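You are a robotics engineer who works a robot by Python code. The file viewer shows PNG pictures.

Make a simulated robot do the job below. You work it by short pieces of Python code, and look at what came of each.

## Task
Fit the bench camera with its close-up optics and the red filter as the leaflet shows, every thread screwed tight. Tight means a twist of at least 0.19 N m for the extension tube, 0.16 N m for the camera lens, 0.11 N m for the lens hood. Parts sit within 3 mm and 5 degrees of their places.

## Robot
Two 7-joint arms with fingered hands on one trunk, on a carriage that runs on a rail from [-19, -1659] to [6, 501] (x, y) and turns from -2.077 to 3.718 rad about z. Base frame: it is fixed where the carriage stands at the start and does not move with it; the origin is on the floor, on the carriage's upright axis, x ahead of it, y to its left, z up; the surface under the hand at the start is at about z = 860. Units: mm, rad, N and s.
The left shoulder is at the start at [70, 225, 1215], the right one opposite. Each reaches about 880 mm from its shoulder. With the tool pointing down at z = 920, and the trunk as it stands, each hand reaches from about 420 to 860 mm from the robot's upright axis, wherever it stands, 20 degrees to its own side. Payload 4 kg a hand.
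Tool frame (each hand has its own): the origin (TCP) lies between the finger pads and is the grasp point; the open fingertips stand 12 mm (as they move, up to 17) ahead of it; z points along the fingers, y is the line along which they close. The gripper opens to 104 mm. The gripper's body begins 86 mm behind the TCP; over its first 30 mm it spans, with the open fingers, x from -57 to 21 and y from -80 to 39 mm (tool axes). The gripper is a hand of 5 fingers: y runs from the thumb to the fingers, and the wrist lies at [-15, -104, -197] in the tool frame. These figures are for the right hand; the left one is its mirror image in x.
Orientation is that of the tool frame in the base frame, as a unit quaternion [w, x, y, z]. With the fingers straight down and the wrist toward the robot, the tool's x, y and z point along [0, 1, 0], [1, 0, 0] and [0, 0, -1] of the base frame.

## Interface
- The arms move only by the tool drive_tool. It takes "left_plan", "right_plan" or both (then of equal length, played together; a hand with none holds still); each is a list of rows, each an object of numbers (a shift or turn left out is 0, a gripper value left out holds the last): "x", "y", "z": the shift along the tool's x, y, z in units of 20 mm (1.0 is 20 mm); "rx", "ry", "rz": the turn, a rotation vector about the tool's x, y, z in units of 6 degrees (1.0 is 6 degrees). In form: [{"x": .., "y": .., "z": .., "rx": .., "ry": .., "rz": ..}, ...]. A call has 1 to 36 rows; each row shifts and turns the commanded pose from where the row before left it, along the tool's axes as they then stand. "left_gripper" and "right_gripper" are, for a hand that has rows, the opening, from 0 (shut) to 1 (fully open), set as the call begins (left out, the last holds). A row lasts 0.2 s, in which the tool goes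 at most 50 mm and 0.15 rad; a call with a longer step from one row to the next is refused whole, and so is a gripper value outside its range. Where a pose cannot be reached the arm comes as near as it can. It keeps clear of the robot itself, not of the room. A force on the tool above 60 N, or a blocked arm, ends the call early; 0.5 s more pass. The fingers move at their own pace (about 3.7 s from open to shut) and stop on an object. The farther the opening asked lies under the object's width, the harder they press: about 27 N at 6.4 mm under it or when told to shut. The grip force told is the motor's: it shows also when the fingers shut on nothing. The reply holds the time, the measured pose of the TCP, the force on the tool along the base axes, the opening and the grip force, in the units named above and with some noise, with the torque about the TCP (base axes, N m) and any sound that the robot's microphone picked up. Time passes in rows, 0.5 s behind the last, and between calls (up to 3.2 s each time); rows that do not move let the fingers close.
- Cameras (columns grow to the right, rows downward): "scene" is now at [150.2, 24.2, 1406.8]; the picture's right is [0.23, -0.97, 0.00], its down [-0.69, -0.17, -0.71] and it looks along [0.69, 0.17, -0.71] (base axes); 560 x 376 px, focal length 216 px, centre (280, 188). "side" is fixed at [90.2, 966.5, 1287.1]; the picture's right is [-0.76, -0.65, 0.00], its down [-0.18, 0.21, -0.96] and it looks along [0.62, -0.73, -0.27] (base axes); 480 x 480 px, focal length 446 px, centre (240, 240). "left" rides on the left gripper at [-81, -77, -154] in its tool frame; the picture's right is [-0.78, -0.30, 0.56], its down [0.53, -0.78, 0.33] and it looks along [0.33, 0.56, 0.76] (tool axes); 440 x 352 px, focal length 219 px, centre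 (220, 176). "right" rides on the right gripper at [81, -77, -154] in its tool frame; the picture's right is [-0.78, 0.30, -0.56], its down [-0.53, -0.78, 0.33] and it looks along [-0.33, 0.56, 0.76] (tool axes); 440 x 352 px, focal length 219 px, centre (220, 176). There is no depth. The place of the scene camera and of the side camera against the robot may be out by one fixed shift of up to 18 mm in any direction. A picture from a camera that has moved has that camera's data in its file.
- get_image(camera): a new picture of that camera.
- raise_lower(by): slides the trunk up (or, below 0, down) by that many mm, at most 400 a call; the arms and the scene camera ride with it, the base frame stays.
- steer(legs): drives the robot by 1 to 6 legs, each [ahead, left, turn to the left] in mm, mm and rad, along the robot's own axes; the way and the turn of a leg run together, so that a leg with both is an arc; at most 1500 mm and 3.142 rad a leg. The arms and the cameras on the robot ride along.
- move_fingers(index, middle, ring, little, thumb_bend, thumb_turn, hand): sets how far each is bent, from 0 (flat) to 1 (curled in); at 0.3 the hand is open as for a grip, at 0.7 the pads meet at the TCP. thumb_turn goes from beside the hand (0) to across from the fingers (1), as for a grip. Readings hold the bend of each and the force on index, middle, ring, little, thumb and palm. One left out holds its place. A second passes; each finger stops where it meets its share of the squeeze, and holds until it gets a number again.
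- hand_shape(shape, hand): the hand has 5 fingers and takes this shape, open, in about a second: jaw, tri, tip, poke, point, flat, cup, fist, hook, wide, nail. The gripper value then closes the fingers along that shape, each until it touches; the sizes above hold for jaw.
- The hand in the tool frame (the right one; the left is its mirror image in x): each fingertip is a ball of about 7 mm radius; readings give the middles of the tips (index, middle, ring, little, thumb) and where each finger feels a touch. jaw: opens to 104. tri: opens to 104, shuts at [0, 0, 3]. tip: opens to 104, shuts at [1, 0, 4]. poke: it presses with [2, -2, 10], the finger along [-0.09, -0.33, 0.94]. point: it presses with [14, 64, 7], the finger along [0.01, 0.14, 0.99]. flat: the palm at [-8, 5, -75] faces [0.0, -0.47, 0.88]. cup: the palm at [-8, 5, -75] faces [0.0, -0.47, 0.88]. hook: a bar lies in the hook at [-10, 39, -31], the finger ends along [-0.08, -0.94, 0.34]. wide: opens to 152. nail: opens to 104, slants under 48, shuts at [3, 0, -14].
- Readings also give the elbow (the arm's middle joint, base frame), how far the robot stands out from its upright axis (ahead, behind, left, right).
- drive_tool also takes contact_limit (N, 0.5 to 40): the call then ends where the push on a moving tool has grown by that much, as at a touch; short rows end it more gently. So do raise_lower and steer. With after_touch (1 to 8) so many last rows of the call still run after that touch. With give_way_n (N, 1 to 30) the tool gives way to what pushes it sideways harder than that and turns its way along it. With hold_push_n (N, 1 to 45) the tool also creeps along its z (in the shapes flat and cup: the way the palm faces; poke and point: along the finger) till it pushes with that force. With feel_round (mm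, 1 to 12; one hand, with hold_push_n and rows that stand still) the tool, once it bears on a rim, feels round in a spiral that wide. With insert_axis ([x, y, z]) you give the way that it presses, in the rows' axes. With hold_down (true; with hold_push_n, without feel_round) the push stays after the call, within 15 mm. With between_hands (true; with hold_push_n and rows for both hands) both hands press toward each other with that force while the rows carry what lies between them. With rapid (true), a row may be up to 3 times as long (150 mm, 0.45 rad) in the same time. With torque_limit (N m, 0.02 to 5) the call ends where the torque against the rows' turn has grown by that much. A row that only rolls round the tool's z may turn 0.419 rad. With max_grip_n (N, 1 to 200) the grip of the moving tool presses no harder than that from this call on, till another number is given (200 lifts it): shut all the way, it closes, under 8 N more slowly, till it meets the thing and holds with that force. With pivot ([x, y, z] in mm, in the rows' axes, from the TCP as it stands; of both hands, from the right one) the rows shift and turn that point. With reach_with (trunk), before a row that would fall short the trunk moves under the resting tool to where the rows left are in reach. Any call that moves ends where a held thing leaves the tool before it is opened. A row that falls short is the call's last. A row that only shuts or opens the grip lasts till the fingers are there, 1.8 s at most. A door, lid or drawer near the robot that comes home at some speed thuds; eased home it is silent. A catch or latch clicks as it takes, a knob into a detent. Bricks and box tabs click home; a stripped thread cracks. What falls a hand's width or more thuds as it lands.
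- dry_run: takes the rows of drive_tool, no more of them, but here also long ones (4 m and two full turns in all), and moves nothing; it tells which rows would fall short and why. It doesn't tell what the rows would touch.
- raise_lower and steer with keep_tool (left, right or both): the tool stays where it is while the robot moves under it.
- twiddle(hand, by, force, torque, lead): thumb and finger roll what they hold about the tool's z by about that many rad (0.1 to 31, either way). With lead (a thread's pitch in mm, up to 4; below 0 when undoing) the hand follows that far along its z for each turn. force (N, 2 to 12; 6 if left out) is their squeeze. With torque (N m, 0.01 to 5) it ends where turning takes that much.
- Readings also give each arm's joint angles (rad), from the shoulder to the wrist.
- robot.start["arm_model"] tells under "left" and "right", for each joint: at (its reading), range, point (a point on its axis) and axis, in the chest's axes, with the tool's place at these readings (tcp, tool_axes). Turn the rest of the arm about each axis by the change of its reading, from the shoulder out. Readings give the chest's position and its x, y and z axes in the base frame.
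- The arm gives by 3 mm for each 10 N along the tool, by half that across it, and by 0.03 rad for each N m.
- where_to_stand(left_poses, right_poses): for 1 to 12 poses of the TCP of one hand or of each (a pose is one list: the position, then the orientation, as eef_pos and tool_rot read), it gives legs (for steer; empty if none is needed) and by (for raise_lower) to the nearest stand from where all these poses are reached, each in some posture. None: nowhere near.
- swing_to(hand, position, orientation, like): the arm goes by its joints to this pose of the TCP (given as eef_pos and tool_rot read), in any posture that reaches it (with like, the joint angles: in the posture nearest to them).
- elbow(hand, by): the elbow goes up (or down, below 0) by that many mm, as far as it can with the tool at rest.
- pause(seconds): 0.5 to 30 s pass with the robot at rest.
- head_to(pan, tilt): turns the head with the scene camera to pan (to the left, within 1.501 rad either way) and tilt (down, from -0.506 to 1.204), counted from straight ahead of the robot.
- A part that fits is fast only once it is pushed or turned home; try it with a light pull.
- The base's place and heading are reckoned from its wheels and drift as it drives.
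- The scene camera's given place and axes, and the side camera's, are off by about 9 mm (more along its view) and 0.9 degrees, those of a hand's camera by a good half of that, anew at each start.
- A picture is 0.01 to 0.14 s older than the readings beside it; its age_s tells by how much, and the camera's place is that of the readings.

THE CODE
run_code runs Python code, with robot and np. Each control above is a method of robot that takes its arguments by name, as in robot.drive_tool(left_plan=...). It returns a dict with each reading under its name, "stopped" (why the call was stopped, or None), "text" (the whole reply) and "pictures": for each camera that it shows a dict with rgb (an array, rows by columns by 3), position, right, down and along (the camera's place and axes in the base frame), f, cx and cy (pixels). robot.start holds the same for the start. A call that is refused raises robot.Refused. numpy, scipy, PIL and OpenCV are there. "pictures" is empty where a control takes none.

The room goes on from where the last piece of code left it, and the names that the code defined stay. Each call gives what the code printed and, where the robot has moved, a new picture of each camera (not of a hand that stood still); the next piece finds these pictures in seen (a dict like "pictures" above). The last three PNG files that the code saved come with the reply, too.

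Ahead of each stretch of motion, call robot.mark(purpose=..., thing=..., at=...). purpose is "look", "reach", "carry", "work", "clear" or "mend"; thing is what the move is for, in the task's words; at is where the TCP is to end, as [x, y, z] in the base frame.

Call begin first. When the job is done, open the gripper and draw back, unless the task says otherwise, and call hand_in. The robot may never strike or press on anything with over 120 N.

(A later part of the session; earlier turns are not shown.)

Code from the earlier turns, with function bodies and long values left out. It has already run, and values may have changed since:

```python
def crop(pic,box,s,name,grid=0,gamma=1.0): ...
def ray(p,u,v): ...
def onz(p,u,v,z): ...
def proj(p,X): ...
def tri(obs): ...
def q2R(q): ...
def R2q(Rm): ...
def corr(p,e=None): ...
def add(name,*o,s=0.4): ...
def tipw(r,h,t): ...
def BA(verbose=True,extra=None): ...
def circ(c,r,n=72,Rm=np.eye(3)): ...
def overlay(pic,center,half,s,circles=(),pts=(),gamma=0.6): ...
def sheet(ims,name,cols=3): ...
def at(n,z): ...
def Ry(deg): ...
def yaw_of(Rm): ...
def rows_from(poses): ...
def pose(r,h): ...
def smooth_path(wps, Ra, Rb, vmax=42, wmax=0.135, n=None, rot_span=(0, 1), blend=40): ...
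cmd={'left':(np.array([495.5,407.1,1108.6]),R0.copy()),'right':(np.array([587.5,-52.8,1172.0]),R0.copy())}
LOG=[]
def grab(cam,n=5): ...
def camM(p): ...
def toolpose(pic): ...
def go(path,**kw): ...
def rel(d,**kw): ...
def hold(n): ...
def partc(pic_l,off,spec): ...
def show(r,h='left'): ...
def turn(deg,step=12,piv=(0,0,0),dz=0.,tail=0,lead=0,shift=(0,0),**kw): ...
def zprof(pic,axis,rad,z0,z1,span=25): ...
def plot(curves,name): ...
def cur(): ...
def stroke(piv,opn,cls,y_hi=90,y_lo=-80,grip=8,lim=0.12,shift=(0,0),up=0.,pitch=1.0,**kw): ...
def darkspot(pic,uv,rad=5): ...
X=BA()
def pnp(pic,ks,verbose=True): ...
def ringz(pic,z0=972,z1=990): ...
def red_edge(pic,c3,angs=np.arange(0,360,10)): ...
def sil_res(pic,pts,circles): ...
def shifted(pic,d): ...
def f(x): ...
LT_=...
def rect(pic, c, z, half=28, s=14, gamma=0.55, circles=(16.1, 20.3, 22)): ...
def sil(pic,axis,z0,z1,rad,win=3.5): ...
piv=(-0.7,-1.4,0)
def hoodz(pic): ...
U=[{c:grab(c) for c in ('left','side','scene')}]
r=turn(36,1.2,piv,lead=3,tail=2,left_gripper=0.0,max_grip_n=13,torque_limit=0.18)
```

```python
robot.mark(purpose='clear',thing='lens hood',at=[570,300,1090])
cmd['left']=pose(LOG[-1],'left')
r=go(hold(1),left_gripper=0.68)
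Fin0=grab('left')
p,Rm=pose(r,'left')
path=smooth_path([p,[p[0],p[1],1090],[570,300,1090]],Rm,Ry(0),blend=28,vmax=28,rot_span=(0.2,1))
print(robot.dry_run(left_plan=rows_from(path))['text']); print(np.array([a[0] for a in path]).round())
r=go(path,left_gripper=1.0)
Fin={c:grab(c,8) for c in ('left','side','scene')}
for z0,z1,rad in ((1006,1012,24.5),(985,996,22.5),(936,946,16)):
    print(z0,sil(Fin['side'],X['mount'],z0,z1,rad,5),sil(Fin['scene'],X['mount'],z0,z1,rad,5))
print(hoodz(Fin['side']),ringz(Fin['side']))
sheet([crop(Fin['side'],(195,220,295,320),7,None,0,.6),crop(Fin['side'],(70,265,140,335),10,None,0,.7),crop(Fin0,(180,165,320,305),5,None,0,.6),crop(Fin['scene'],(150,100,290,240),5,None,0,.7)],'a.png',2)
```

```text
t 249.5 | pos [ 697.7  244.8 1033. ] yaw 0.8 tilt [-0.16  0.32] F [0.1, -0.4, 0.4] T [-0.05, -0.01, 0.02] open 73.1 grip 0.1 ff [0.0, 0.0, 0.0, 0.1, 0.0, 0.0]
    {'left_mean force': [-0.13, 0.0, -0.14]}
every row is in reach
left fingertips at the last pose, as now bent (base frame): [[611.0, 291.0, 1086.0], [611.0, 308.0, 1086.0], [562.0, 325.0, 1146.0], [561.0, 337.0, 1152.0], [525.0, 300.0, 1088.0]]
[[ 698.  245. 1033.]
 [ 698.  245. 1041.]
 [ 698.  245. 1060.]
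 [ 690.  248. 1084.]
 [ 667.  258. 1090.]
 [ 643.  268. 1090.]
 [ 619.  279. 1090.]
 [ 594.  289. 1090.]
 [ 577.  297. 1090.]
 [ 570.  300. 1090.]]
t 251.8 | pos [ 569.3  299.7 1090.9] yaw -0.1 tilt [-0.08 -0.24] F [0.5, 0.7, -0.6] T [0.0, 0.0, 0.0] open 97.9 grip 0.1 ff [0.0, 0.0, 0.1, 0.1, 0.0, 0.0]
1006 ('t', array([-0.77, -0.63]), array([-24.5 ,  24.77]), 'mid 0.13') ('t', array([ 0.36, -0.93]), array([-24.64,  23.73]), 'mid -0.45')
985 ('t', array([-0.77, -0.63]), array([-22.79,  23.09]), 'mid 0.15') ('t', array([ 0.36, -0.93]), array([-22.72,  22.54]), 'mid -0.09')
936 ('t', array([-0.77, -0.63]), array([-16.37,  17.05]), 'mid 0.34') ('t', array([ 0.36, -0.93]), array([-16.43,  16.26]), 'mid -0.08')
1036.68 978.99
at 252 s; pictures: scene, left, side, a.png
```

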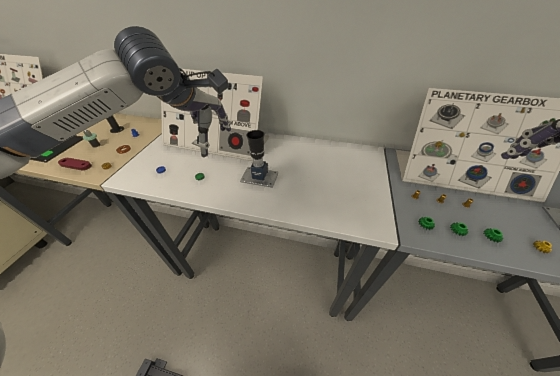

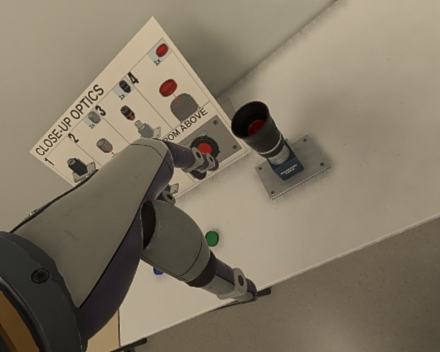

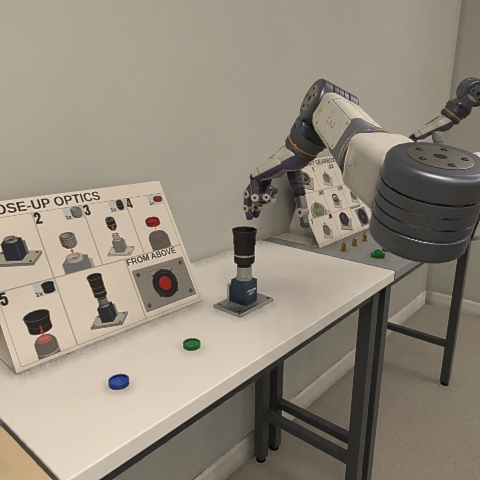

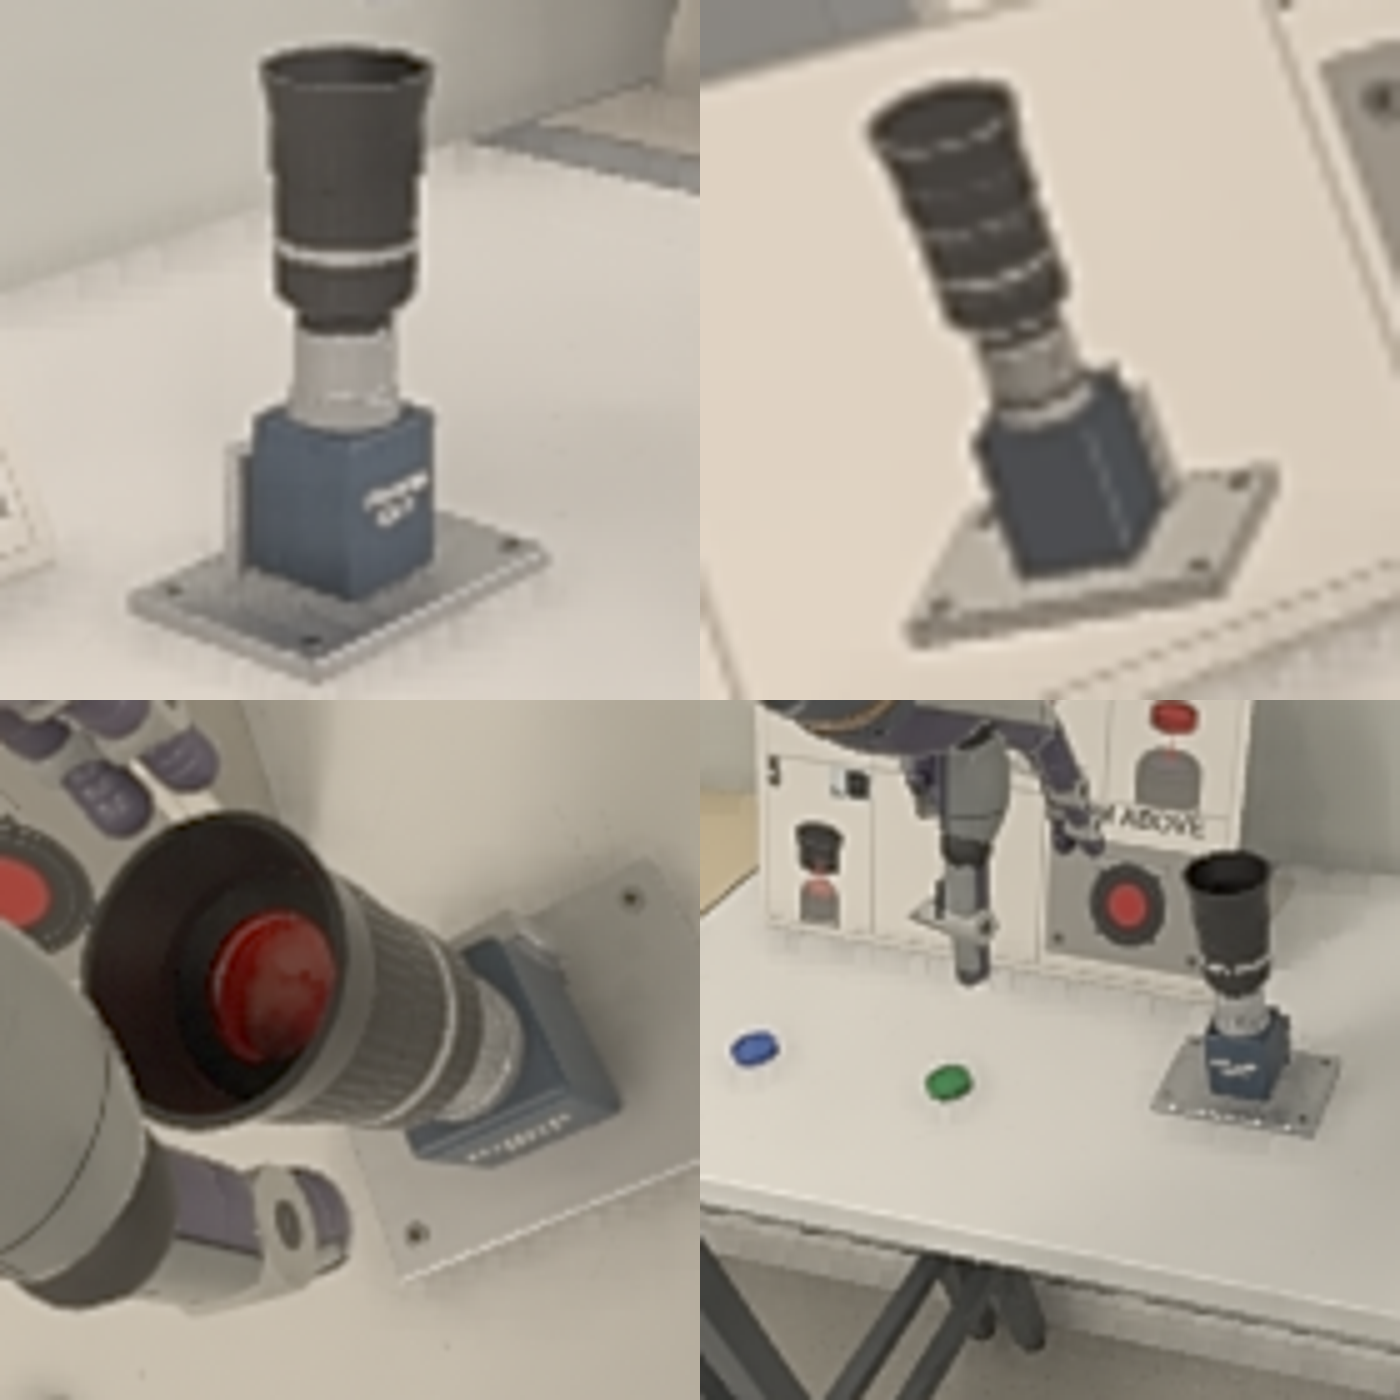

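Request:
hand_in()

```text
Handed in.
```

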